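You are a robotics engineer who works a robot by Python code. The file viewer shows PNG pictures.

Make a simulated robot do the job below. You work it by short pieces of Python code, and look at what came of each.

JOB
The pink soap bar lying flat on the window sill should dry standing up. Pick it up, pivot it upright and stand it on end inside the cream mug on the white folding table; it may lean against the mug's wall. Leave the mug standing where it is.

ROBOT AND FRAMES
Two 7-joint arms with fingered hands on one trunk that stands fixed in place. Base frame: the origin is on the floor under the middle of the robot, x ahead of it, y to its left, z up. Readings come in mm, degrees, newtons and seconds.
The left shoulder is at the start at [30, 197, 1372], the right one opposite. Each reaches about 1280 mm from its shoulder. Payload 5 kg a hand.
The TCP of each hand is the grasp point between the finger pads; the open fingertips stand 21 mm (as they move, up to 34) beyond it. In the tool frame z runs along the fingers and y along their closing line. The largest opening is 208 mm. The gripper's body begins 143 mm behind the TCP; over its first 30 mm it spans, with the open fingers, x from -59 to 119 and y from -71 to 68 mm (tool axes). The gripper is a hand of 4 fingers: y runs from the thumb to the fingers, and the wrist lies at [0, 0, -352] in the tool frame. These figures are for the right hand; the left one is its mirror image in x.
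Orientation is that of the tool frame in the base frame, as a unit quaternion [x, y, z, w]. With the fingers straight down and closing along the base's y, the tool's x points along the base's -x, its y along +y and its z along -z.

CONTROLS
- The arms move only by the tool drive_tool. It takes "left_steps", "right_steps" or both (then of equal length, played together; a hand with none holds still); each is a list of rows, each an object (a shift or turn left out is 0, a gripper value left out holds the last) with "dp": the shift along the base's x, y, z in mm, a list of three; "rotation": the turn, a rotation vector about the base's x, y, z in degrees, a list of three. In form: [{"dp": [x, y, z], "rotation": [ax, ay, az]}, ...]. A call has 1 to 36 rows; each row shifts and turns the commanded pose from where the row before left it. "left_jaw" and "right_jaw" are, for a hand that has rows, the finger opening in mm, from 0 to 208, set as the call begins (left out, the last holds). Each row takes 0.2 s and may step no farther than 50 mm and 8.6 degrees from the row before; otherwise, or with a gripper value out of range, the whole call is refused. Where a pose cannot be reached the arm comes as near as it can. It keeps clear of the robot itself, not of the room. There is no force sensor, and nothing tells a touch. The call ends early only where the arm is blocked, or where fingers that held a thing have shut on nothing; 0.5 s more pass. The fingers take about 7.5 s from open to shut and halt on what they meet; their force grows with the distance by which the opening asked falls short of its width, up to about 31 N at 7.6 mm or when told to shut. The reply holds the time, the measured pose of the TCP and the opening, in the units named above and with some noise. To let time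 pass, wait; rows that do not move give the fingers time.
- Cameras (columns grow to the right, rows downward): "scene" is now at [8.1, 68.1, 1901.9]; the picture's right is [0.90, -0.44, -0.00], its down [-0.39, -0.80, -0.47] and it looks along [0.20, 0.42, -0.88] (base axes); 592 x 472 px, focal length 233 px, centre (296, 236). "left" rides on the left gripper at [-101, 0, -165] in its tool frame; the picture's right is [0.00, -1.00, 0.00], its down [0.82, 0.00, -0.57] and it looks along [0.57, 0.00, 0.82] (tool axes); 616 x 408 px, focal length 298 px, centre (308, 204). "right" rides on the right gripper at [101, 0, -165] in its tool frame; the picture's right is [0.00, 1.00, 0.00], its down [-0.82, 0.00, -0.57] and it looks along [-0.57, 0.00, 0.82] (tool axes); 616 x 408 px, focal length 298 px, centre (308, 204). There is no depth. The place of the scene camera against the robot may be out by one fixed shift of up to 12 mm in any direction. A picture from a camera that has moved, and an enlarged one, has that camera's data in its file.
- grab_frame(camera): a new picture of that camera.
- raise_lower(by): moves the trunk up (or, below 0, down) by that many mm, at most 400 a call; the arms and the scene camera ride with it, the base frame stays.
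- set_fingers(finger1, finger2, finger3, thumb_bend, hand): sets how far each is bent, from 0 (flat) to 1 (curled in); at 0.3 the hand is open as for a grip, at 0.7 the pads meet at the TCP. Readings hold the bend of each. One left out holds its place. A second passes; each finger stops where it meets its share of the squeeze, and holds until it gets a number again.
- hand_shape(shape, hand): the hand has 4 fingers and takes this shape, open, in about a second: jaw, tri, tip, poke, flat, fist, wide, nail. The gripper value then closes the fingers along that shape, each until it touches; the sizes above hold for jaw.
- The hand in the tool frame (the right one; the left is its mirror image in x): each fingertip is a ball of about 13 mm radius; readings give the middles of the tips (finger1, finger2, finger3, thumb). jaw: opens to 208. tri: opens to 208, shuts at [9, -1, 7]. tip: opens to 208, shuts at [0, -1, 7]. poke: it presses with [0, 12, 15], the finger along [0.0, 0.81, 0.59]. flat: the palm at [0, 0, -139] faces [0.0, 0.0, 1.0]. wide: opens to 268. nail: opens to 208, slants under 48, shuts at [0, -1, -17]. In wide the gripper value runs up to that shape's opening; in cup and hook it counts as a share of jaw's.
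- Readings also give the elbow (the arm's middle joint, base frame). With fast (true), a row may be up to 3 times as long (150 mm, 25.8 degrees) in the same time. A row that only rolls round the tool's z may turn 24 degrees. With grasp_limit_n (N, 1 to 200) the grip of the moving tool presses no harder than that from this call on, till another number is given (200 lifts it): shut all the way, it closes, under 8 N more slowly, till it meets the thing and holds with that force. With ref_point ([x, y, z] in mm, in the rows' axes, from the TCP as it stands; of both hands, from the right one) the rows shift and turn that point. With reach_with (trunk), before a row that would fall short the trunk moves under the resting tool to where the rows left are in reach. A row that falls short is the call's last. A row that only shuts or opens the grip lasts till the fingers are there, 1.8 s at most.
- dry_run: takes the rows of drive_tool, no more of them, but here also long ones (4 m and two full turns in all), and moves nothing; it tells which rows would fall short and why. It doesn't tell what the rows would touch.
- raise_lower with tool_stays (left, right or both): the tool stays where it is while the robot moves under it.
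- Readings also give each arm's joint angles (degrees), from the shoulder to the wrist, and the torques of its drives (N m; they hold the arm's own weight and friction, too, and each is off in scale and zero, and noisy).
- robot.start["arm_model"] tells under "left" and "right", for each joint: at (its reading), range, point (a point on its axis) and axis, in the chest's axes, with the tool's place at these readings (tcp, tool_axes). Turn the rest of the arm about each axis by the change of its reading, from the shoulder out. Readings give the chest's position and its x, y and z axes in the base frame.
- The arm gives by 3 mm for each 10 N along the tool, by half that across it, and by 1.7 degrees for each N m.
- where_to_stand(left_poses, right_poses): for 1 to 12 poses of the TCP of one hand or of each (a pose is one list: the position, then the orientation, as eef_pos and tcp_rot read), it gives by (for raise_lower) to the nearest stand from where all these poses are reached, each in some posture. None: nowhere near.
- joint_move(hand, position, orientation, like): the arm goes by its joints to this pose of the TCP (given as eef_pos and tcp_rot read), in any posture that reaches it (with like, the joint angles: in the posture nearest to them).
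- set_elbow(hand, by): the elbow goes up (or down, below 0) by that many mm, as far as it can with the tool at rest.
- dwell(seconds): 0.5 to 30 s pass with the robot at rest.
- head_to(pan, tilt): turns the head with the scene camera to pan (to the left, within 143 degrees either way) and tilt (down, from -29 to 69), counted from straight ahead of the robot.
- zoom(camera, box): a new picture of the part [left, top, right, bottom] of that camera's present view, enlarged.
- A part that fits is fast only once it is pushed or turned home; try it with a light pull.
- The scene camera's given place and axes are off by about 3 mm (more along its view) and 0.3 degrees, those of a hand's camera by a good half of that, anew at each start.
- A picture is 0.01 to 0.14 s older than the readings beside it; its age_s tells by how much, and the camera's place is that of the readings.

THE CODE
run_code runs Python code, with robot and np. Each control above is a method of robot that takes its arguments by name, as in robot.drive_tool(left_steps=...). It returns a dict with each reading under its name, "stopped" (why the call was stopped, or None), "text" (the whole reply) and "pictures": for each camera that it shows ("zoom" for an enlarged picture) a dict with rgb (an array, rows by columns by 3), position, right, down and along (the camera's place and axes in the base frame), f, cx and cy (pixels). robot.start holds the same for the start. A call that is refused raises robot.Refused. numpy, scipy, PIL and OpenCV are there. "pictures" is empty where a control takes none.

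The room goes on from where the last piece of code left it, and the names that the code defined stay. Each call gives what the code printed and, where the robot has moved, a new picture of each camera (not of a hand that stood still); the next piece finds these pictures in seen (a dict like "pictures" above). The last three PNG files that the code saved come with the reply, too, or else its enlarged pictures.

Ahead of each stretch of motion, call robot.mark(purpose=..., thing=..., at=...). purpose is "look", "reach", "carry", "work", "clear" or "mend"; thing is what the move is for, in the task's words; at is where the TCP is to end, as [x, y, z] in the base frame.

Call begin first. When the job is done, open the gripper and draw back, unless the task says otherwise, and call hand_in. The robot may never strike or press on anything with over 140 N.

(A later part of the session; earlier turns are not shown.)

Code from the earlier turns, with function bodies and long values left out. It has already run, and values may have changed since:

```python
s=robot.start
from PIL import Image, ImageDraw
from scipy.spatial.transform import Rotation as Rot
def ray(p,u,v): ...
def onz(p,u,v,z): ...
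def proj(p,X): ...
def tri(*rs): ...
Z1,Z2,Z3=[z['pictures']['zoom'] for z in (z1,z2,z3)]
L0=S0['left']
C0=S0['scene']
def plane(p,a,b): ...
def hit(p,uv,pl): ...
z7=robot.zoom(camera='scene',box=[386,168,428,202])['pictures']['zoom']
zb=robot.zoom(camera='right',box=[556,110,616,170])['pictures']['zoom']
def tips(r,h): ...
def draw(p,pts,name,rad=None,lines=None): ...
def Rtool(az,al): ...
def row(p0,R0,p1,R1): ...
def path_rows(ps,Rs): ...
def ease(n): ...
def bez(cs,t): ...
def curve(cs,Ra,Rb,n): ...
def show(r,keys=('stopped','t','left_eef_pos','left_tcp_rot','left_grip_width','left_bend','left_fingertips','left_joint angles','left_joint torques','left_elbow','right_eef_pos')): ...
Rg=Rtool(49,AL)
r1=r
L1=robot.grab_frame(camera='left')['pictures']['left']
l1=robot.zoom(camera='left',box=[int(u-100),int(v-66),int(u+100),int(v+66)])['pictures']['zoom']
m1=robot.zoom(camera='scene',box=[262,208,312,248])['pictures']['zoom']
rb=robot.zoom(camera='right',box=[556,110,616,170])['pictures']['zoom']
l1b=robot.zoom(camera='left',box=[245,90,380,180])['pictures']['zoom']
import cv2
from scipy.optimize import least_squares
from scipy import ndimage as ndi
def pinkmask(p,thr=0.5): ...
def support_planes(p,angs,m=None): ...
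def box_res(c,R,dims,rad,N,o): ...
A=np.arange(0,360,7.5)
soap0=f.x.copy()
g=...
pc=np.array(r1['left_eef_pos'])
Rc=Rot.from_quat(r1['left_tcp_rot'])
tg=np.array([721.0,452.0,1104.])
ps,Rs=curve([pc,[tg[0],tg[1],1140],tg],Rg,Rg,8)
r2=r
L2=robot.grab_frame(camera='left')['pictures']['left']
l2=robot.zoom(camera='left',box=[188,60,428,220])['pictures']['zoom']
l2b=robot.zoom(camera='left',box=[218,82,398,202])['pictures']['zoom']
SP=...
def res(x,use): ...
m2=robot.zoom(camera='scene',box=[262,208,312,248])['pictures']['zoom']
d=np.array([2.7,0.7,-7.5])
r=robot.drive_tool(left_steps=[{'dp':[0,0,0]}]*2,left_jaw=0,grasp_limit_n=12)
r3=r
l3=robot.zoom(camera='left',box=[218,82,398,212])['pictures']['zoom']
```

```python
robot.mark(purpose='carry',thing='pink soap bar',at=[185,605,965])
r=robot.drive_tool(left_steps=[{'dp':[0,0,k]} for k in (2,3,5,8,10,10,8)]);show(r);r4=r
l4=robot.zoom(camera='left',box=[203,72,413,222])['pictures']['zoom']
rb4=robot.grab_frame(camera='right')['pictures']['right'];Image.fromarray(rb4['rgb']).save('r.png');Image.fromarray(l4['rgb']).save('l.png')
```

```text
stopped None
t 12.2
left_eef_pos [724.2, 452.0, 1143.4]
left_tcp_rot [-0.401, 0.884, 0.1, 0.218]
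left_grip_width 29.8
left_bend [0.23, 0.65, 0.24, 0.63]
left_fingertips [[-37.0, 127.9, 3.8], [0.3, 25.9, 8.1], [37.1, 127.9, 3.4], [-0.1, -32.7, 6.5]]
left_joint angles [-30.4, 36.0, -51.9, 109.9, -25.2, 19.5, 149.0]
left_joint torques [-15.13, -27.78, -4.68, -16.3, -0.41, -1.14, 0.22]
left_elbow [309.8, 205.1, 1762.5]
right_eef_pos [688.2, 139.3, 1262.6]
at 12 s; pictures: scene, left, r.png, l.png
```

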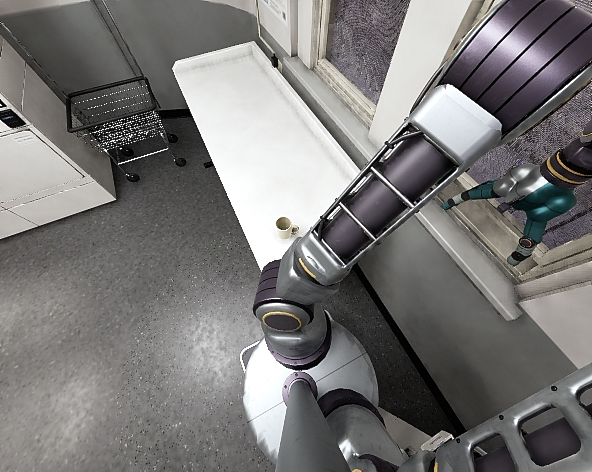

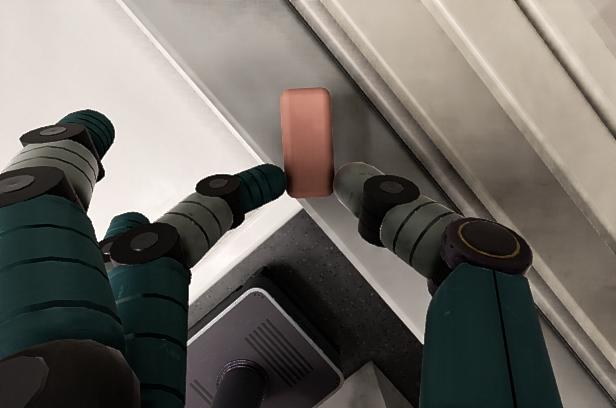

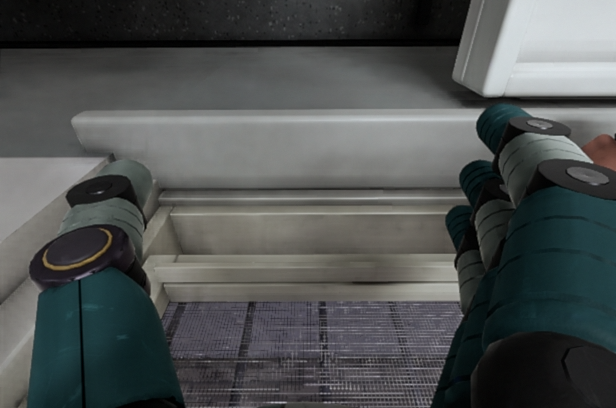

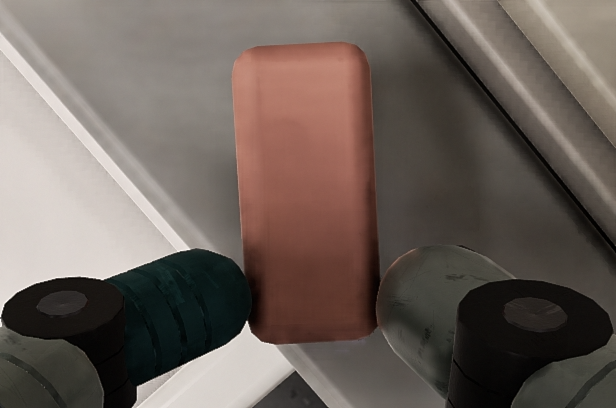

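```python
DIM=[75.2,35.3,16.2];RAD=7.3
def inhand(p,r,angs=A,x0=None,m=None):
    N,o=support_planes(p,angs,m)
    Rt=Rot.from_quat(r['left_tcp_rot']);pt=np.array(r['left_eef_pos'])
    Rs0=Rg.inv()*Rot.from_euler('z',49,degrees=True)
    def pose(x): return pt+Rt.apply(x[:3]),Rt*Rs0*Rot.from_euler('xyz',x[3:6],degrees=True)
    def rs(x):
        c,R=pose(x);return np.concatenate([box_res(c,R,DIM,RAD,N,o),[x[3]*0.02]])
    f=least_squares(rs,[-18,-3,26,0,0,0] if x0 is None else x0,loss='soft_l1',f_scale=0.2)
    return f.x,np.std(f.fun),pose(f.x)
print(inhand(l3,r3)[:2]);print(inhand(l4,r4)[:2])
l4b=robot.zoom(camera='left',box=[203,72,413,222])['pictures']['zoom'];print(inhand(l4b,r4)[:2])
SH=np.array([-8.3,0,-6.3])
def shifted(p,sh=None):
    q=dict(p);q['position']=p['position']+(SH if sh is None else sh);return q
def circ(c,rr,n=72):
    t=np.linspace(0,2*np.pi,n+1);return np.array(c)+np.stack([rr*np.cos(t),rr*np.sin(t),0*t],1)
def ext(p,c,rr):
    q=proj(p,circ(c,rr,360));return np.array([q[:,0].min(),q[:,0].max(),q[:,1].min(),q[:,1].max()])
def rs(x): return np.concatenate([(ext(Z2,x[:3],x[3])-[205,386,224,349])*0.44,(ext(shifted(m1),x[:3],x[3])-[157,354,100,271])*0.41*0.6])
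f=least_squares(rs,[192,610,944,40]);print(f.x,f.fun);mug=f.x.copy()
for zf in (850,855,860,865,870): print(zf,'floor far edge',ext(shifted(m1),[mug[0],mug[1],zf],35)[2]-ext(shifted(m1),mug[:3],mug[3])[2]+100,'base near',ext(shifted(m1),[mug[0],mug[1],zf],39)[3]-ext(shifted(m1),mug[:3],mug[3])[3]+271, ext(Z2,[mug[0],mug[1],zf],39)[2])
AM=s['arm_model']['left'];CH=np.array(s['chest position']);CA=np.array(s['chest axes']).T
def fk(q):
    P=np.array(AM['point']+[AM['tcp']],float);Ax=np.array(AM['axis'],float);T=np.array(AM['tool_axes'],float)
    for i in range(7):
        R=Rot.from_rotvec(Ax[i]*np.radians(q[i]-AM['at'][i]));P[i+1:]=P[i]+R.apply(P[i+1:]-P[i]);T=R.apply(T)
        if i<6:Ax[i+1:]=R.apply(Ax[i+1:])
    return CH+P@CA.T,Ax@CA.T,Rot.from_matrix(CA@T.T)
def follow(q,ps,Rs):
    q=np.array(q,float)
    for p,R in zip(ps,Rs):
        for _ in range(4):
            P,Ax,T=fk(q);J=np.vstack([np.cross(Ax,P[-1]-P[:7]).T,Ax.T*300]);e=np.concatenate([p-P[-1],(R*T.inv()).as_rotvec()*300])
            q+=np.degrees(J.T@np.linalg.solve(J@J.T+25*np.eye(6),e))
    return q
pc=np.array(r4['left_eef_pos'])
for az in (49,20,0,-20,-35):
    ps,Rs=curve([pc,[620,480,1230],[185,612,1200],[175,614,1030]],Rg,Rtool(az,-54),30)
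    q=follow(r4['left_joint angles'],ps,Rs);P=fk(q)[0]
    print(az,q,P[3],proj(C0,P[2]),proj(C0,P[3]),robot.dry_run(left_steps=path_rows(ps,Rs))['text'][:60])
for rr in (s,r1,r4):
    P=fk(rr['left_joint angles'])[0];print(proj(C0,P[2]),proj(C0,P[3]))
draw(shifted(m2),[],'m.png',lines=[circ(mug[:3],mug[3]),circ(mug[:3],mug[3]-4)])
```

```text
(array([-18.26,   0.98,  25.55,   2.27,   7.98,   4.41]), np.float64(0.22745511034592736))
(array([-17.35,   2.45,  26.82,   2.  ,   9.63,   4.09]), np.float64(0.4799317608389886))
(array([-16.95,   2.49,  27.42,   1.84,   8.42,   4.01]), np.float64(0.5643598339734527))
[191.62 610.85 943.46  39.82] [ 1.52  1.24 -1.24 -0.69 -2.14 -2.03 -1.59 -1.99]
850 floor far edge 224.96494362376941 base near 376.5468581436175 83.90154892639629
855 floor far edge 219.21016988306974 base near 371.18813634393155 90.57430590184953
860 floor far edge 213.4130207527933 base near 365.78878351063776 97.3233054213105
865 floor far edge 207.57302645531047 base near 360.34833577470727 104.14986170739292
870 floor far edge 201.68971024323585 base near 354.86632217904935 111.05531936229244
49 [ 37.95  47.54 -38.67  87.1    3.    86.1   69.5 ] [ 310.18  535.93 1566.13] [295.55 234.52] [324.71  96.42] every row is in reach
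left fingertips at the last pose, as n
20 [ 25.58  45.84 -38.07  97.28 -14.18  74.56  65.41] [ 349.98  473.98 1600.21] [303.09 237.37] [356.33  91.41] every row is in reach
left fingertips at the last pose, as n
0 [ 16.57  44.33 -38.62 107.56 -27.04  64.68  65.88] [ 366.39  426.23 1628.05] [307.5  240.29] [379.51  87.88] every row is in reach
left fingertips at the last pose, as n
-20 [  7.34  43.42 -40.5  119.47 -42.33  54.12  70.32] [ 376.71  376.54 1652.89] [311.57 244.07] [404.52  86.79] every row is in reach
left fingertips at the last pose, as n
-35 [  0.33  43.86 -43.16 129.01 -57.13  46.23  77.73] [ 384.52  337.17 1665.36] [314.99 247.61] [425.76  90.19] every row is in reach
left fingertips at the last pose, as n
[288.64 241.97] [332.73  29.69]
[306.41 261.51] [475.61  55.83]
[312.51 263.24] [498.77  78.66]
at 12 s; pictures: scene, m.png
```

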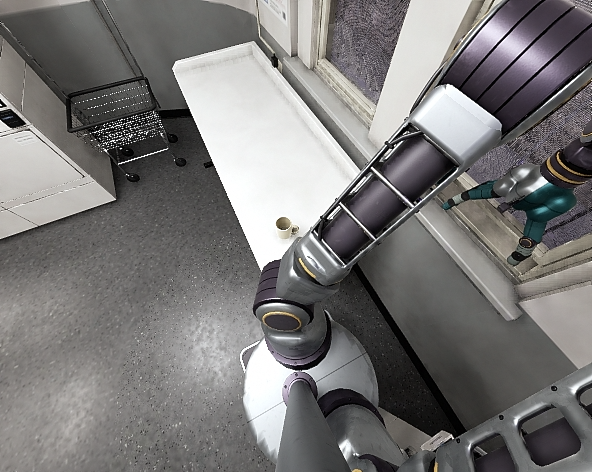

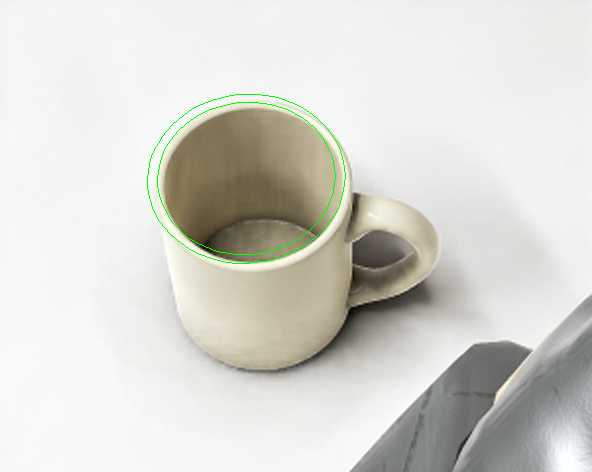

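```python
AZ=-25
Rm=Rtool(AZ,-55)
ph=np.array([184,614,1036.])
ps,Rs=curve([pc,[620,485,1185],[195,610,1150],ph],Rg,Rm,28)
rows=path_rows(ps,Rs)
print(max(np.linalg.norm(x['dp']) for x in rows),max(np.linalg.norm(x['rotation']) for x in rows))
t=robot.dry_run(left_steps=rows+[{'dp':[0,0,-75]}])['text'];print(t)
if t.startswith('every row'):
    robot.mark(purpose='carry',thing='pink soap bar',at=[184,614,965])
    r=robot.drive_tool(left_steps=rows);show(r);r5=r
    l5=robot.zoom(camera='left',box=[143,0,473,220])['pictures']['zoom']
    m5=robot.zoom(camera='scene',box=[256,192,316,240])['pictures']['zoom']
```

```text
41.002834943175564 5.697045808083667
every row is in reach
left fingertips at the last pose, as now bent (base frame): [[253.0, 723.0, 928.0], [188.0, 641.0, 956.0], [215.0, 741.0, 988.0], [164.0, 587.0, 957.0]]
stopped stopped in row 16 (left hand): the held thing left the tool; the commanded pose is now the measured one
t 15.9
left_eef_pos [364.3, 560.3, 1140.0]
left_tcp_rot [-0.069, 0.975, 0.113, -0.18]
left_grip_width 7.5
left_bend [0.0, 0.7, 0.0, 0.67]
left_fingertips [[-37.4, 162.4, -17.9], [0.1, 13.6, 8.7], [36.9, 164.5, -19.7], [-0.7, -21.6, 6.4]]
left_joint angles [-6.9, 18.5, -40.7, 117.6, -32.2, 55.2, 89.9]
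left_joint torques [-11.29, -22.63, 0.87, -12.14, -0.8, 1.68, 0.36]
left_elbow [216.8, 352.7, 1787.7]
right_eef_pos [689.8, 139.5, 1261.3]
at 16 s; pictures: scene, left, 061_zoom.png, 062_zoom.png
```

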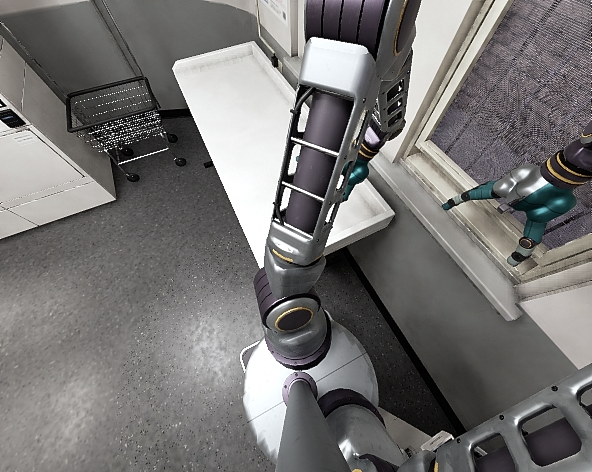

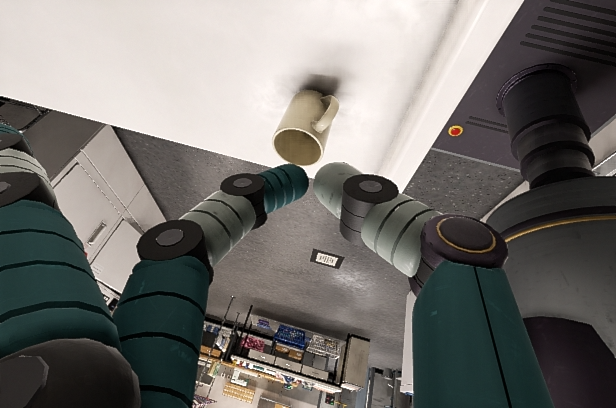

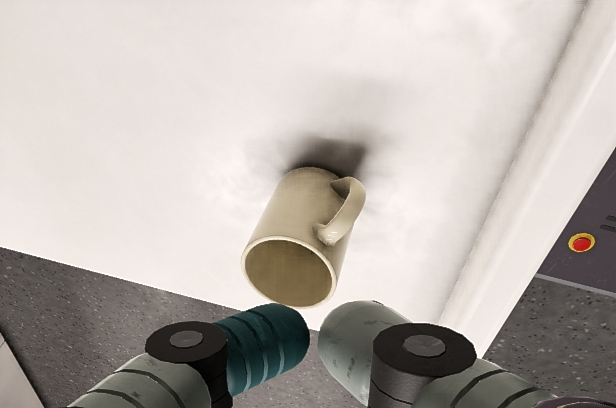

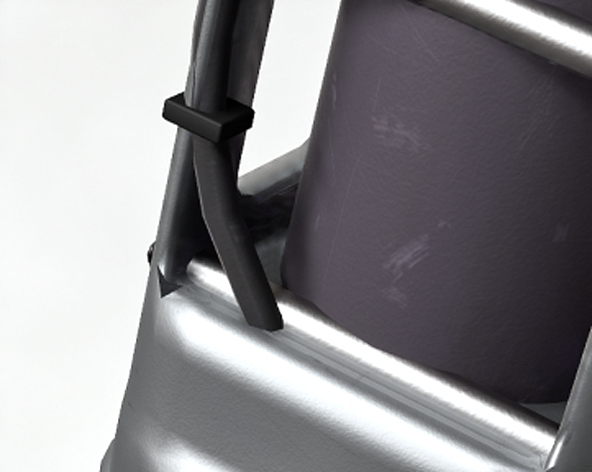

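```python
a=robot.zoom(camera='scene',box=[270,130,450,280])['pictures']['zoom']
b=robot.grab_frame(camera='right')['pictures']['right']
c=robot.zoom(camera='scene',box=[290,230,530,430])['pictures']['zoom']
for n,p in zip('abc',(a,b,c)):Image.fromarray(p['rgb']).save(n+'.png')
L5=seen['left']
print([proj(seen['scene'],[x,y,860]) for x,y in [(650,480),(550,510),(450,540),(350,560)]])
print([onz(L5,u,0,860) for u in (0,308,616)])
```

```text
[array([372.18, 218.98]), array([352.92, 221.71]), array([333.42, 224.48]), array([314.59, 228.8 ])]
[array([ 255.12, 1124.58,  860.  ]), array([353.57, 632.39, 860.  ]), array([414.77, 326.46, 860.  ])]
at 16 s; pictures: a.png, b.png, c.png
```

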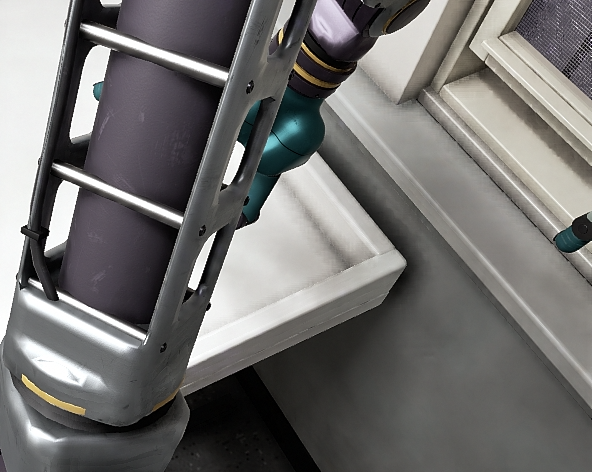

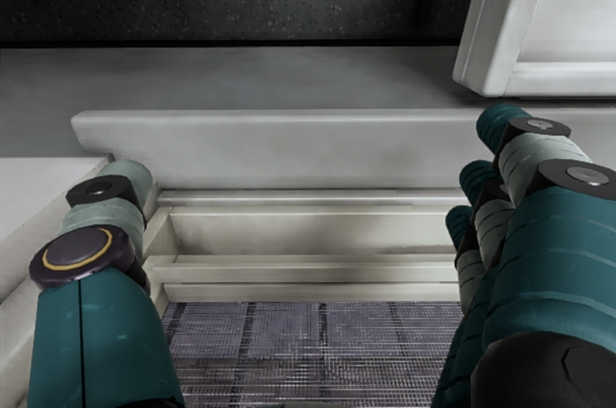

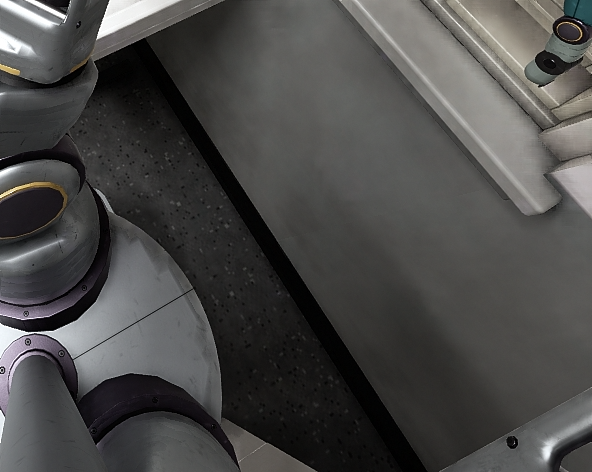

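```python
pc=np.array(r5['left_eef_pos']);Rc=Rot.from_quat(r5['left_tcp_rot'])
pt=np.array([450,570,1080.]);Rt=Rtool(10,0)
robot.mark(purpose='mend',thing='pink soap bar',at=pt.tolist())
ps,Rs=curve([pc,pt],Rc,Rt,10)
r=robot.drive_tool(left_steps=path_rows(ps,Rs),left_jaw=70);show(r);r6=r
```

```text
stopped None
t 18.5
left_eef_pos [449.6, 570.6, 1078.2]
left_tcp_rot [-0.089, 0.996, -0.001, -0.001]
left_grip_width 69.1
left_bend [0.0, 0.57, 0.0, 0.57]
left_fingertips [[-37.4, 162.4, -17.9], [-0.3, 47.5, 9.1], [36.9, 164.5, -19.7], [0.1, -50.2, 6.0]]
left_joint angles [11.1, 17.9, -31.5, 116.1, -10.2, 35.8, 67.4]
left_joint torques [-10.35, -29.85, 2.99, -12.64, 0.19, -0.37, 0.23]
left_elbow [205.8, 404.5, 1771.7]
right_eef_pos [688.4, 139.2, 1261.5]
at 19 s; pictures: scene, left
```

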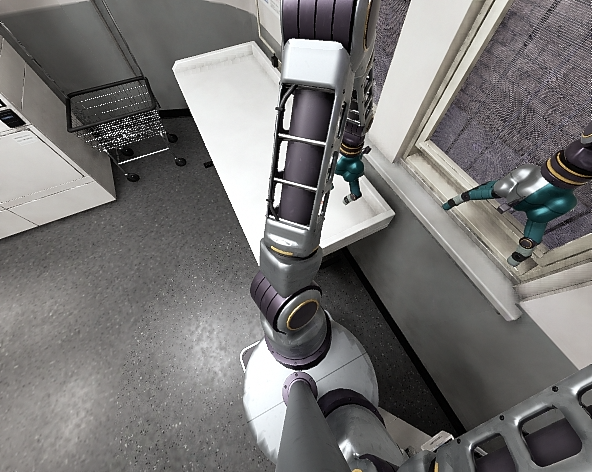

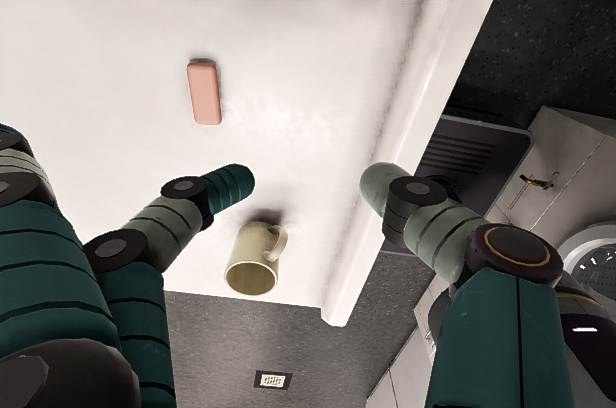

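```python
l6=robot.zoom(camera='left',box=[140,48,270,134])['pictures']['zoom']
l6m=robot.zoom(camera='left',box=[185,210,325,303])['pictures']['zoom']
sc=robot.zoom(camera='scene',box=[331,180,371,212])['pictures']['zoom']
N,o=support_planes(l6,A)
def rs(x): return box_res(x[:3],Rot.from_euler('z',x[3],degrees=True),DIM,RAD,N,o)
f=least_squares(rs,list(onz(l6,308,204,863))+[10]);print(f.x,np.std(f.fun));soap1=f.x.copy()
```

```text
[425.01 697.05 856.83   6.49] 0.21612954783036567
at 19 s; pictures: 069_zoom.png, 070_zoom.png, 071_zoom.png
```

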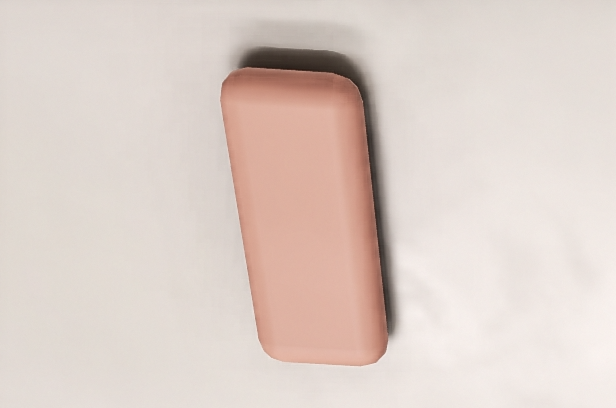

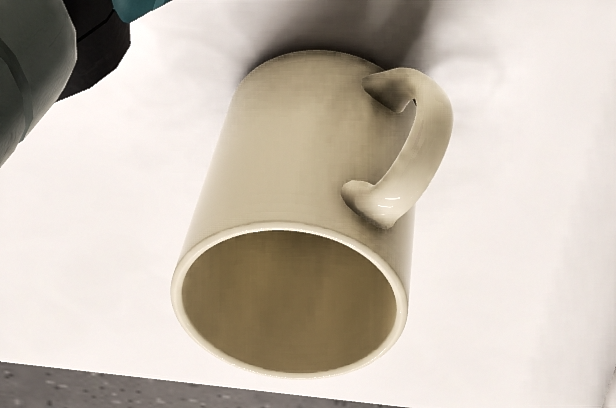

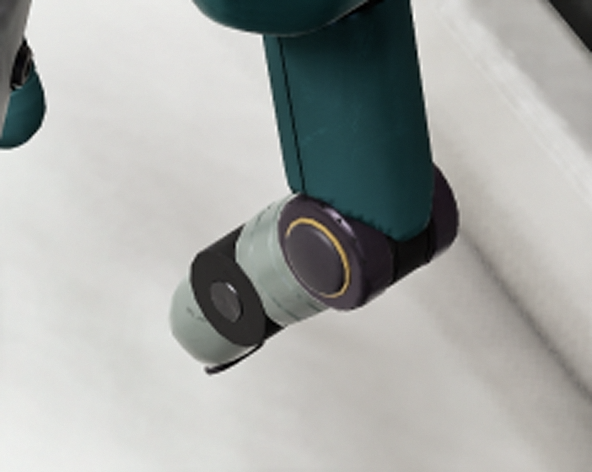

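```python
def rs(x): return np.concatenate([(ext(Z2,x[:3],x[3])-[205,386,224,349])*0.44,(ext(l6m,x[:3],x[3])-[171,409,221,379])*0.32,(ext(l5,x[:3],x[3])-[241.5,337.5,236,309])*0.82])
f=least_squares(rs,[192,610,944,40]);print(f.x,f.fun);mug=f.x.copy()
for zf in (845,850,855):print(zf,ext(l6m,[mug[0],mug[1],zf],38.5)[2],ext(Z2,[mug[0],mug[1],zf],38.5)[2])
pc=np.array(r6['left_eef_pos']);Rc=Rot.from_quat(r6['left_tcp_rot'])
u=np.array([np.cos(np.radians(6.5)),np.sin(np.radians(6.5)),0])
Rg2=Rtool(6.5,0);pg=soap1[:3]+23*u;pg[2]=850
ps0,Rs0=curve([pc,pg+[0,0,120],pg],Rc,Rg2,8)
for az in (30,6.5,-15,-40):
    ua=np.array([np.cos(np.radians(az)),np.sin(np.radians(az)),0])
    pe=mug[:3]+30*ua+[0,0,18]
    ps,Rs=curve([pg,pg+[0,0,200],pe+[0,0,200],pe],Rg2,Rtool(az,82),26)
    q=follow(r6['left_joint angles'],ps0+ps,Rs0+Rs);P=fk(q)[0]
    print(az,q,P[3],proj(C0,P[2]),proj(C0,P[3]),robot.dry_run(left_steps=path_rows(ps0,Rs0)+path_rows(ps,Rs))['text'])
```

```text
[180.7  610.92 934.47  40.99] [ 0.05  0.47 -0.53  0.45 -0.51 -1.41  0.57  0.34  1.04  0.35 -0.67  0.  ]
845 59.78586724686906 95.65445865460285
850 67.904667410878 102.29607596239859
855 76.15586493420763 109.01247143201175
30 [185.53 126.22  67.29 130.09 -56.67  20.9   -0.01] [-347.69   98.24 1093.37] [245.01 340.3 ] [178.13 410.66] left hand would fall short: row 24 (row 24: joint 1, 4 at its end (1 is at the shoulder); short by 10.0 mm and 2.0 degrees; another posture of the arm reaches the last pose; with reach_with the robot looks for a place from which the rows are in reach)
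left fingertips at the last pose, as now bent (base frame): [[115.0, 761.0, 992.0], [191.0, 672.0, 952.0], [104.0, 756.0, 919.0], [238.0, 586.0, 952.0]]
6.5 [164.24  97.23  66.67 116.96  -2.43  35.53 -42.12] [-413.39  326.56 1243.09] [221.85 313.68] [107.29 337.99] every row is in reach
left fingertips at the last pose, as now bent (base frame): [[180.0, 775.0, 992.0], [214.0, 663.0, 952.0], [167.0, 775.0, 919.0], [223.0, 565.0, 952.0]]
-15 [141.92  73.5   50.02 103.19  21.13  59.47 -61.02] [-316.34  528.89 1367.69] [220.66 279.18] [105.1  239.31] every row is in reach
left fingertips at the last pose, as now bent (base frame): [[240.0, 764.0, 992.0], [231.0, 648.0, 952.0], [229.0, 768.0, 919.0], [203.0, 554.0, 952.0]]
-40 [119.12  65.09  33.05  86.85  20.89  82.53 -64.28] [-167.47  633.84 1392.66] [233.67 257.51] [151.81 184.51] every row is in reach
left fingertips at the last pose, as now bent (base frame): [[298.0, 725.0, 992.0], [242.0, 623.0, 952.0], [290.0, 734.0, 919.0], [176.0, 550.0, 952.0]]
at 19 s; pictures: scene
```

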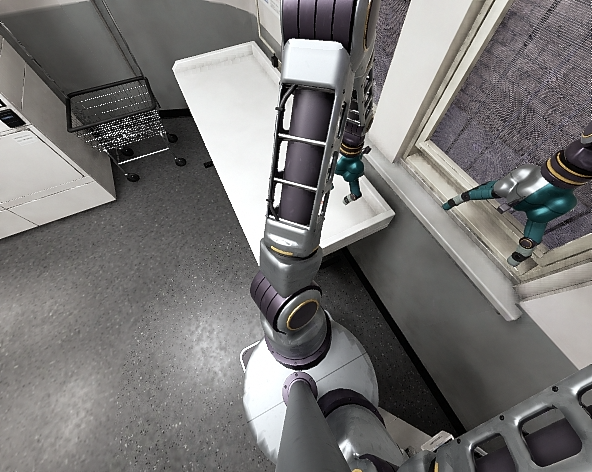

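```python
robot.mark(purpose='mend',thing='pink soap bar',at=[448,700,846])
r=robot.hand_shape(shape='nail',hand='left');show(r)
ph=np.array([pg[0],pg[1],888.])
ps,Rs=curve([pc,[pg[0],pg[1],1000],ph],Rc,Rg2,18)
r=robot.drive_tool(left_steps=path_rows(ps,Rs),left_jaw=46);show(r);r7=r
l7=robot.zoom(camera='left',box=[173,90,443,270])['pictures']['zoom']
```

```text
stopped None
t 19.4
left_eef_pos [449.5, 570.1, 1078.4]
left_tcp_rot [-0.088, 0.996, -0.001, 0.0]
left_grip_width 198.7
left_bend [0.0, 0.31, 0.0, 0.32]
left_fingertips [[-37.4, 162.4, -17.9], [0.4, 114.9, 9.6], [36.9, 164.5, -19.7], [0.0, -115.8, 7.8]]
left_joint angles [11.1, 17.8, -31.5, 116.2, -10.2, 35.6, 67.4]
left_joint torques [-10.07, -30.2, 2.58, -12.88, 0.18, -0.03, 0.19]
left_elbow [203.4, 405.6, 1770.7]
right_eef_pos [688.3, 139.2, 1261.5]
stopped None
t 23.8
left_eef_pos [448.2, 701.5, 889.3]
left_tcp_rot [-0.053, 0.999, 0.001, -0.001]
left_grip_width 45.6
left_bend [0.04, 0.66, 0.0, 0.51]
left_fingertips [[-37.8, 156.2, -12.2], [0.1, 35.3, -15.5], [36.9, 164.5, -19.7], [0.7, -39.0, -18.0]]
left_joint angles [35.5, 39.9, -21.2, 99.6, 1.7, 26.4, 44.6]
left_joint torques [-13.12, -46.26, 0.68, -10.31, 0.31, -0.39, 0.23]
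left_elbow [297.0, 511.2, 1619.7]
right_eef_pos [688.4, 139.2, 1261.5]
at 24 s; pictures: scene, left, 079_zoom.png
```

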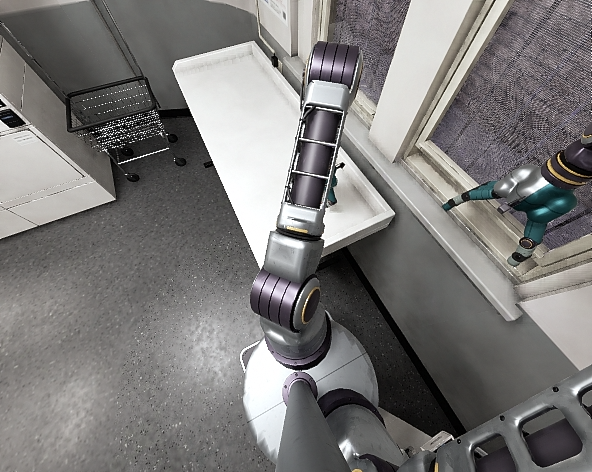

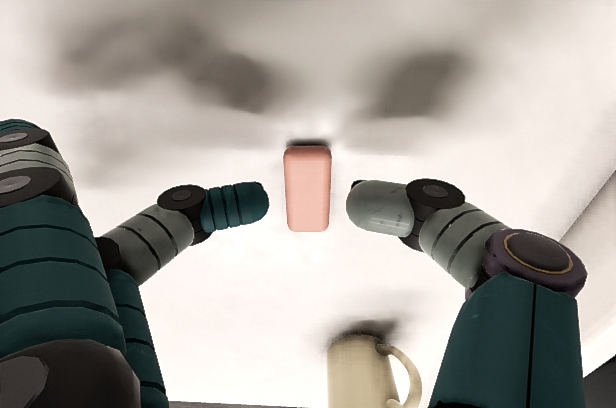

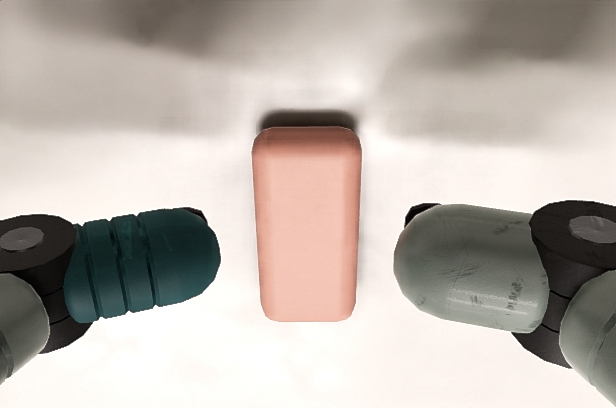

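```python
l7b=robot.zoom(camera='left',box=[228,135,388,241])['pictures']['zoom']
def pm(p,thr):
    a=p['rgb'].astype(float);q=cv2.GaussianBlur((a[...,0]-a[...,1])/(a[...,0]+a[...,1]+10),(0,0),1.0)
    lab,n=ndi.label(q>thr);k=np.argmax(np.bincount(lab.ravel())[1:])+1
    return ndi.binary_opening(ndi.binary_fill_holes(lab==k),iterations=3)
for thr in (0.055,0.07):
    S2=[support_planes(l6,A,pm(l6,thr)),support_planes(l7b,A,pm(l7b,thr))]
    def rs(x): return np.concatenate([box_res(x[:3],Rot.from_euler('z',x[3],degrees=True),x[4:7],x[7],N,o+(x[8:11] if i==0 else 0)) for i,(N,o) in enumerate(S2)]+[x[8:11]*0.5,(x[4:7]-DIM)*0.3])
    f=least_squares(rs,list(soap1)+DIM+[6,0,0,0],loss='soft_l1',f_scale=0.3);print(f.x,np.std(f.fun))
soap2=f.x.copy()
for rr,pp_ in ((s,L0),(r1,l1),(r2,l2),(r4,l4),(r5,l5),(r6,l6),(r7,l7)):
    print(Rot.from_quat(rr['left_tcp_rot']).inv().apply(pp_['position']-np.array(rr['left_eef_pos'])))
print(tips(r7,'left'))
im=np.array(draw(l7b,tips(r7,'left'),None,13));m=pm(l7b,0.07);im[m&~ndi.binary_erosion(m)]=[0,0,255];Image.fromarray(im).save('a.png')
sc=robot.zoom(camera='scene',box=[312,186,352,218])['pictures']['zoom'];Image.fromarray(sc['rgb']).save('b.png')
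```

```text
[426.24 697.45 856.66   6.7   77.63  34.16  22.92   7.96   0.02   0.7    0.01] 0.44539617056109915
[426.4  697.62 857.79   6.93  77.17  34.13  22.49   8.5    0.27   1.05   0.03] 0.4638313362767776
[ -99.2     1.18 -162.4 ]
[-100.18    1.39 -164.89]
[ -98.92    1.8  -163.17]
[ -99.79    3.01 -164.89]
[-101.25    1.83 -162.24]
[-101.65    0.22 -165.12]
[ -99.72   -0.95 -163.09]
[[469.29 860.8  901.76]
 [444.4  736.56 904.87]
 [394.14 861.13 909.42]
 [451.67 662.61 907.22]]
at 24 s; pictures: a.png, b.png
```

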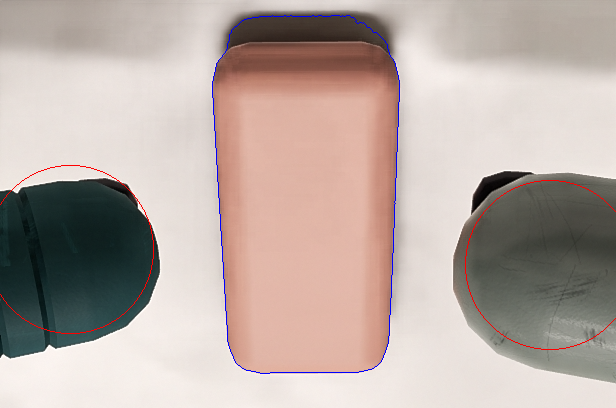

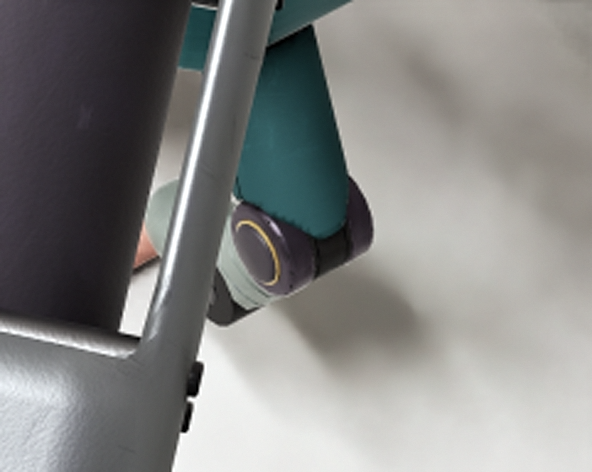

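```python
def pm(p,thr=0.06,d=19):
    a=cv2.GaussianBlur(p['rgb'].astype(float),(0,0),0.8);q=(a[...,0]-a[...,1])/(a[...,0]+a[...,1]+10)
    m=ndi.binary_opening((q>thr)&(a[...,0]-a[...,1]>d),iterations=2)
    lab,n=ndi.label(m);k=np.argmax(np.bincount(lab.ravel())[1:])+1
    return ndi.binary_fill_holes(lab==k)
S2=[support_planes(l6,A,pm(l6)),support_planes(l7b,A,pm(l7b))]
for w in (0.01,0.5):
    def rs(x): return np.concatenate([box_res(x[:3],Rot.from_euler('z',x[3],degrees=True),x[4:7],x[7],N,o+(x[8:11] if i==0 else 0)) for i,(N,o) in enumerate(S2)]+[x[8:11]*0.5,(x[4:7]-DIM)*w])
    f=least_squares(rs,list(soap1)+DIM+[6,0,0,0],loss='soft_l1',f_scale=0.3);print(f.x,np.std(f.fun))
soap2=f.x.copy()
def outl(p,m):
    im=p['rgb'].copy();im[m&~ndi.binary_erosion(m)]=[0,0,255];return im
Image.fromarray(np.hstack([outl(l6,pm(l6)),outl(l7b,pm(l7b))])).save('a.png')
```

```text
[423.34 697.21 856.5    6.9   75.22  34.9   16.32   7.01  -1.16  -0.06  -0.05] 0.10320103309573041
[423.33 697.21 856.48   6.9   75.25  34.93  16.28   7.03  -1.15  -0.07  -0.02] 0.10506051672821147
at 24 s; pictures: a.png
```

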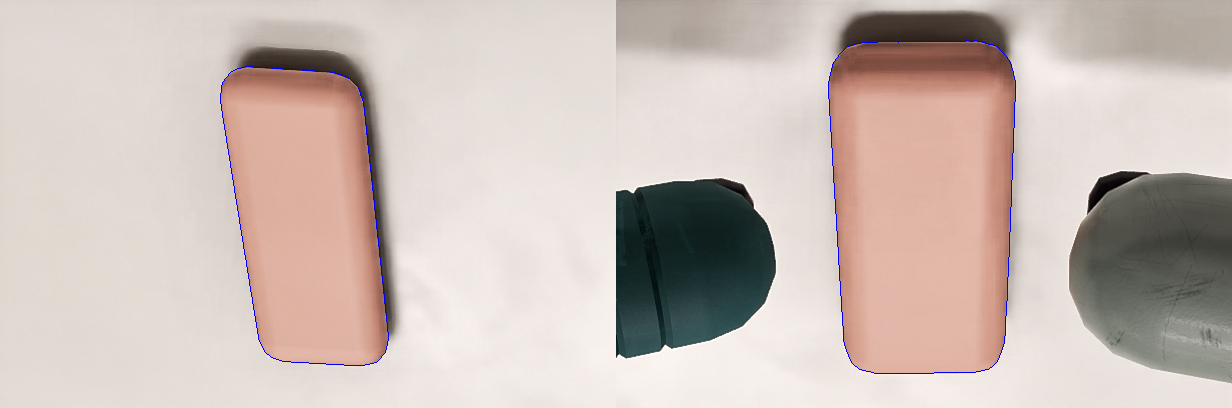

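```python
rows=[{'dp':[0,0,-k],'rotation':[0,0,0.1]} for k in (6,10,10,7,4,2,1)]
r=robot.drive_tool(left_steps=rows);show(r);r8=r
l8=robot.zoom(camera='left',box=[218,140,398,280])['pictures']['zoom'];print(l7['position'],l8['position'])
```

```text
stopped None
t 25.6
left_eef_pos [446.7, 699.8, 849.1]
left_tcp_rot [-0.06, 0.998, -0.002, 0.002]
left_grip_width 45.6
left_bend [0.01, 0.66, 0.0, 0.51]
left_fingertips [[-36.8, 159.4, -15.3], [0.1, 35.3, -15.5], [36.9, 164.5, -19.7], [0.7, -39.0, -18.0]]
left_joint angles [37.7, 43.8, -19.8, 98.2, 3.0, 23.7, 43.8]
left_joint torques [-12.16, -47.68, 0.27, -9.01, 0.28, -0.36, 0.24]
left_elbow [306.8, 526.5, 1590.1]
right_eef_pos [688.4, 139.2, 1261.5]
[ 547.8  710.8 1052.2] [ 546.   712.2 1012.6]
at 26 s; pictures: scene, left, 084_zoom.png
```

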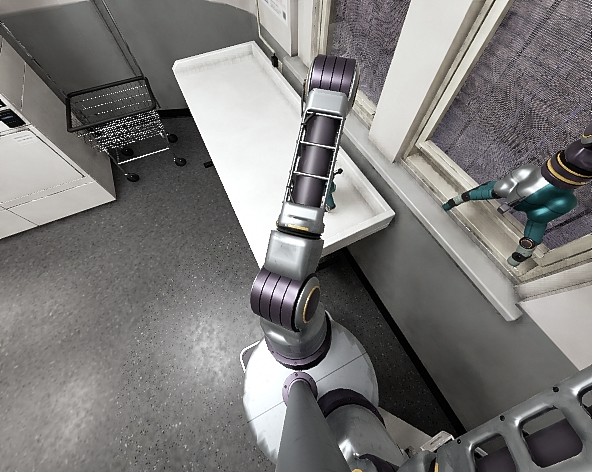

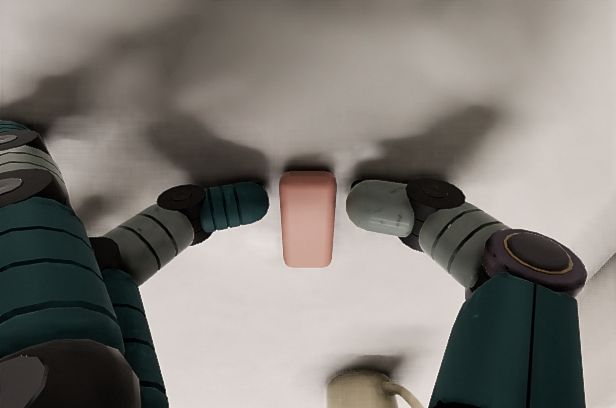

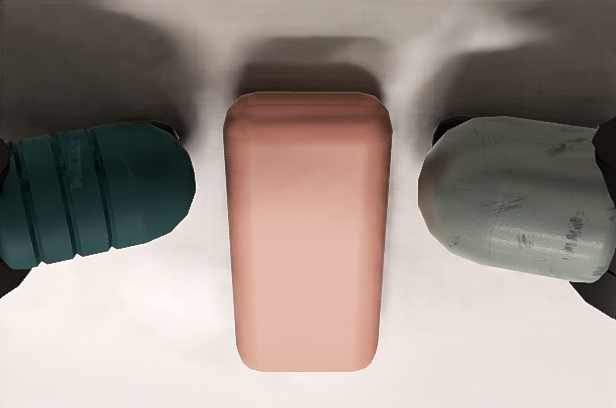

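```python
DIM=[75.2,35.0,16.3];RAD=7.0
def flatfit(p):
    N,o=support_planes(p,A,pm(p,0.08,22))
    f=least_squares(lambda x: box_res(x[:3],Rot.from_euler('z',x[3],degrees=True),DIM,RAD,N,o),soap2[:4],loss='soft_l1',f_scale=0.2)
    return f.x,np.std(f.fun),f.x[:3]-o
print(flatfit(l7b));print(flatfit(l8))
r=robot.drive_tool(left_steps=[{'dp':[0,0,-1.5]}]);show(r);r9=r
l9=robot.zoom(camera='left',box=[218,140,398,280])['pictures']['zoom'];print(l9['position']);print(flatfit(l9))
```

```text
(array([422.87, 697.15, 855.67,   6.99]), np.float64(0.08052410999627231), array([-124.93,  -13.65, -196.53]))
(array([423.07, 696.76, 856.45,   6.99]), np.float64(0.08815852934342665), array([-122.93,  -15.44, -156.15]))
stopped None
t 25.9
left_eef_pos [447.2, 699.9, 849.0]
left_tcp_rot [-0.06, 0.998, -0.002, 0.002]
left_grip_width 45.6
left_bend [0.01, 0.66, 0.0, 0.51]
left_fingertips [[-36.8, 159.4, -15.3], [0.1, 35.3, -15.5], [36.9, 164.5, -19.7], [0.7, -39.0, -18.0]]
left_joint angles [37.7, 43.8, -19.8, 98.1, 3.0, 23.7, 43.8]
left_joint torques [-13.48, -47.18, -1.33, -9.55, 0.21, -0.26, 0.25]
left_elbow [306.8, 526.5, 1590.1]
right_eef_pos [688.3, 139.2, 1261.5]
[ 546.7  712.9 1011.5]
(array([423.26, 697.45, 855.51,   6.94]), np.float64(0.10025286817496454), array([-123.44,  -15.45, -155.99]))
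at 26 s; pictures: scene, 087_zoom.png
```

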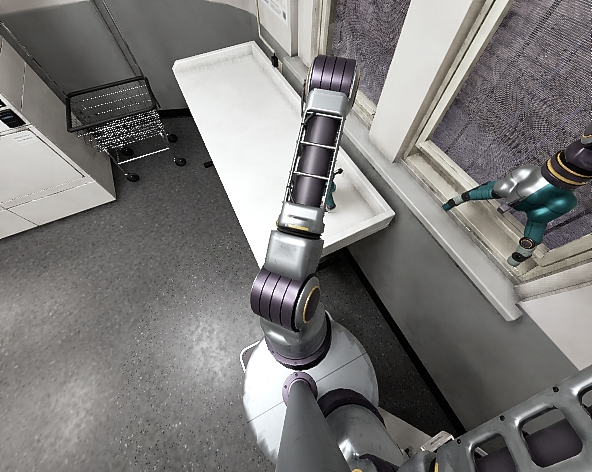

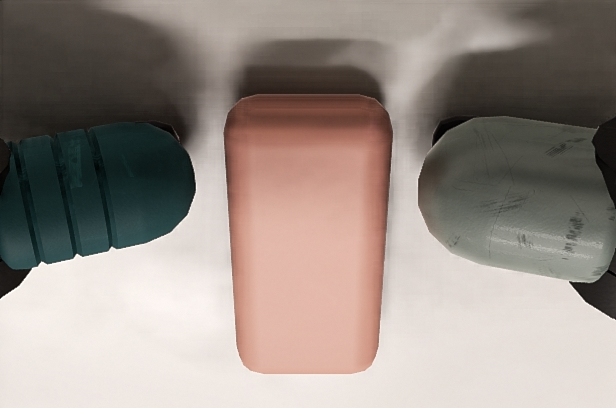

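```python
import time
time.sleep(0.6)
l9=robot.zoom(camera='left',box=[218,140,398,280])['pictures']['zoom'];print(l9['position']);print(flatfit(l9))
d=robot.dry_run(left_steps=[{'dp':[0,0,0]}]);print(d['text'],d.keys())
```

```text
[ 546.7  712.9 1011.5]
(array([423.26, 697.45, 855.5 ,   6.95]), np.float64(0.10590999072372387), array([-123.44,  -15.45, -156.  ]))
every row is in reach
left fingertips at the last pose, as now bent (base frame): [[465.0, 863.0, 862.0], [444.0, 735.0, 863.0], [391.0, 858.0, 867.0], [453.0, 661.0, 865.0]] dict_keys(['stopped', 'text', 'every row is in reach', 'left fingertips at the last pose, as now bent (base frame)', 'pictures'])
at 26 s; pictures: scene, 089_zoom.png
```

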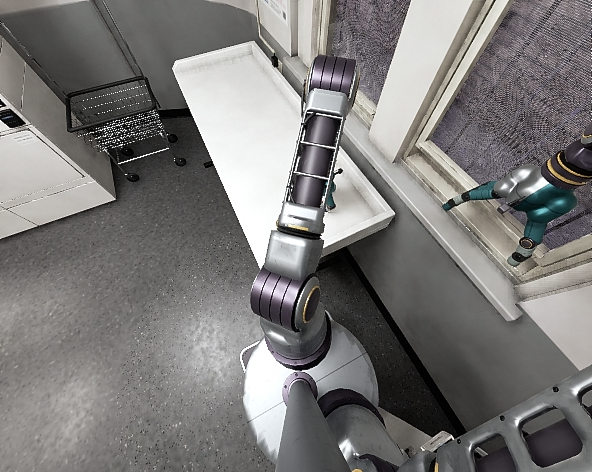

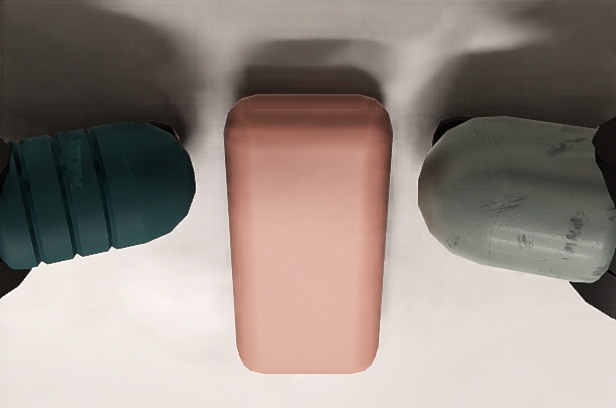

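```python
r=robot.drive_tool(left_steps=[{'dp':[0,0,0]}]*2,left_jaw=0,grasp_limit_n=5);show(r);r10=r
l10=robot.zoom(camera='left',box=[218,140,398,280])['pictures']['zoom'];print(l10['position']);print(flatfit(l10))
```

```text
stopped None
t 27.8
left_eef_pos [447.8, 702.2, 849.7]
left_tcp_rot [-0.062, 0.998, 0.013, 0.001]
left_grip_width 30.8
left_bend [0.09, 0.7, 0.11, 0.54]
left_fingertips [[-36.4, 150.2, -7.1], [0.0, 26.7, -15.8], [36.6, 147.9, -6.4], [-0.2, -32.2, -18.9]]
left_joint angles [36.1, 43.8, -21.4, 98.9, 2.5, 22.2, 45.2]
left_joint torques [-12.89, -41.35, 0.96, -5.29, 0.92, 1.07, 0.25]
left_elbow [312.5, 516.1, 1592.1]
right_eef_pos [688.1, 139.2, 1261.5]
[ 545.7  711.6 1014.1]
(array([420.91, 698.96, 855.69,   7.38]), np.float64(0.09627220857517926), array([-124.79,  -12.64, -158.41]))
at 28 s; pictures: scene, left, 093_zoom.png
```

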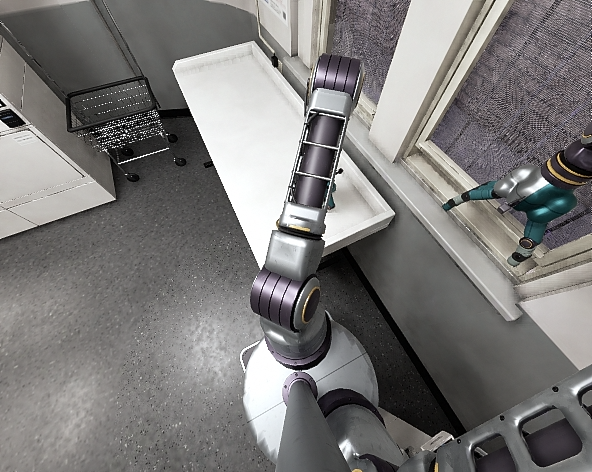

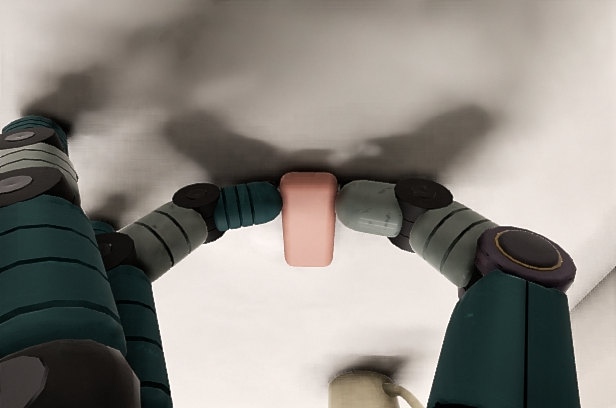

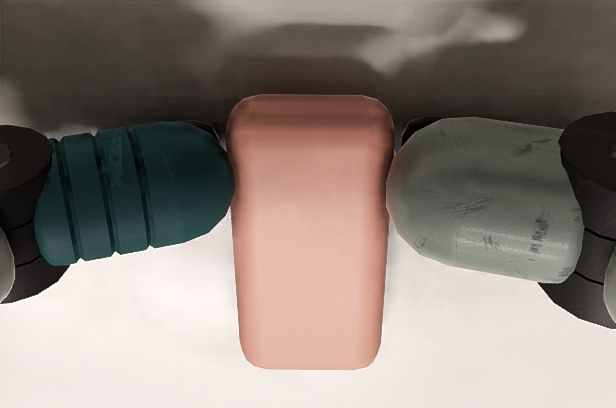

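```python
robot.mark(purpose='carry',thing='pink soap bar',at=[205,592,955])
r=robot.drive_tool(left_steps=[{'dp':[0,0,k]} for k in (4,8,8,8,4)]);show(r);r11=r
l11=robot.zoom(camera='left',box=[218,140,398,280])['pictures']['zoom']
def inhand2(p,r,x0=(24,0,-7,0,0,0),angs=A):
    N,o=support_planes(p,angs,pm(p,0.08,22));Rt=Rot.from_quat(r['left_tcp_rot']);pt=o-Rt.apply([-100.5,1,-164])
    f=least_squares(lambda x: np.concatenate([box_res(pt+Rt.apply(x[:3]),Rt*Rot.from_euler('xyz',x[3:],degrees=True),DIM,RAD,N,o),[x[3]*0.01]]),x0,loss='soft_l1',f_scale=0.15)
    return f.x,np.std(f.fun)
print(inhand2(l9,r9),inhand2(l10,r10),inhand2(l11,r11),sep='\n')
time.sleep(2)
l11b=robot.zoom(camera='left',box=[218,140,398,280])['pictures']['zoom'];print(inhand2(l11b,r11))
```

```text
stopped None
t 29.2
left_eef_pos [447.0, 698.7, 879.2]
left_tcp_rot [-0.063, 0.998, 0.001, 0.003]
left_grip_width 30.7
left_bend [0.11, 0.7, 0.21, 0.54]
left_fingertips [[-37.1, 146.4, -4.1], [0.0, 26.7, -15.8], [37.5, 131.6, 2.3], [-0.2, -32.2, -18.9]]
left_joint angles [35.8, 40.8, -21.2, 99.4, 2.7, 25.5, 44.7]
left_joint torques [-12.71, -46.15, -0.75, -9.58, 0.21, -0.37, 0.33]
left_elbow [300.2, 510.9, 1616.2]
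right_eef_pos [688.3, 139.1, 1261.6]
(array([25.18,  1.11, -7.45, -0.18,  1.1 , -0.07]), np.float64(0.08256395655588511))
(array([25.15, -0.19, -6.5 ,  1.04, -0.2 , -0.31]), np.float64(0.08807177733210303))
(array([25.24,  0.08, -7.35,  0.72, -0.55, -0.42]), np.float64(0.07553101228583425))
(array([25.02,  0.08, -7.65,  0.73, -0.81, -0.44]), np.float64(0.06615953779455333))
at 29 s; pictures: scene, left, 096_zoom.png, 097_zoom.png
```

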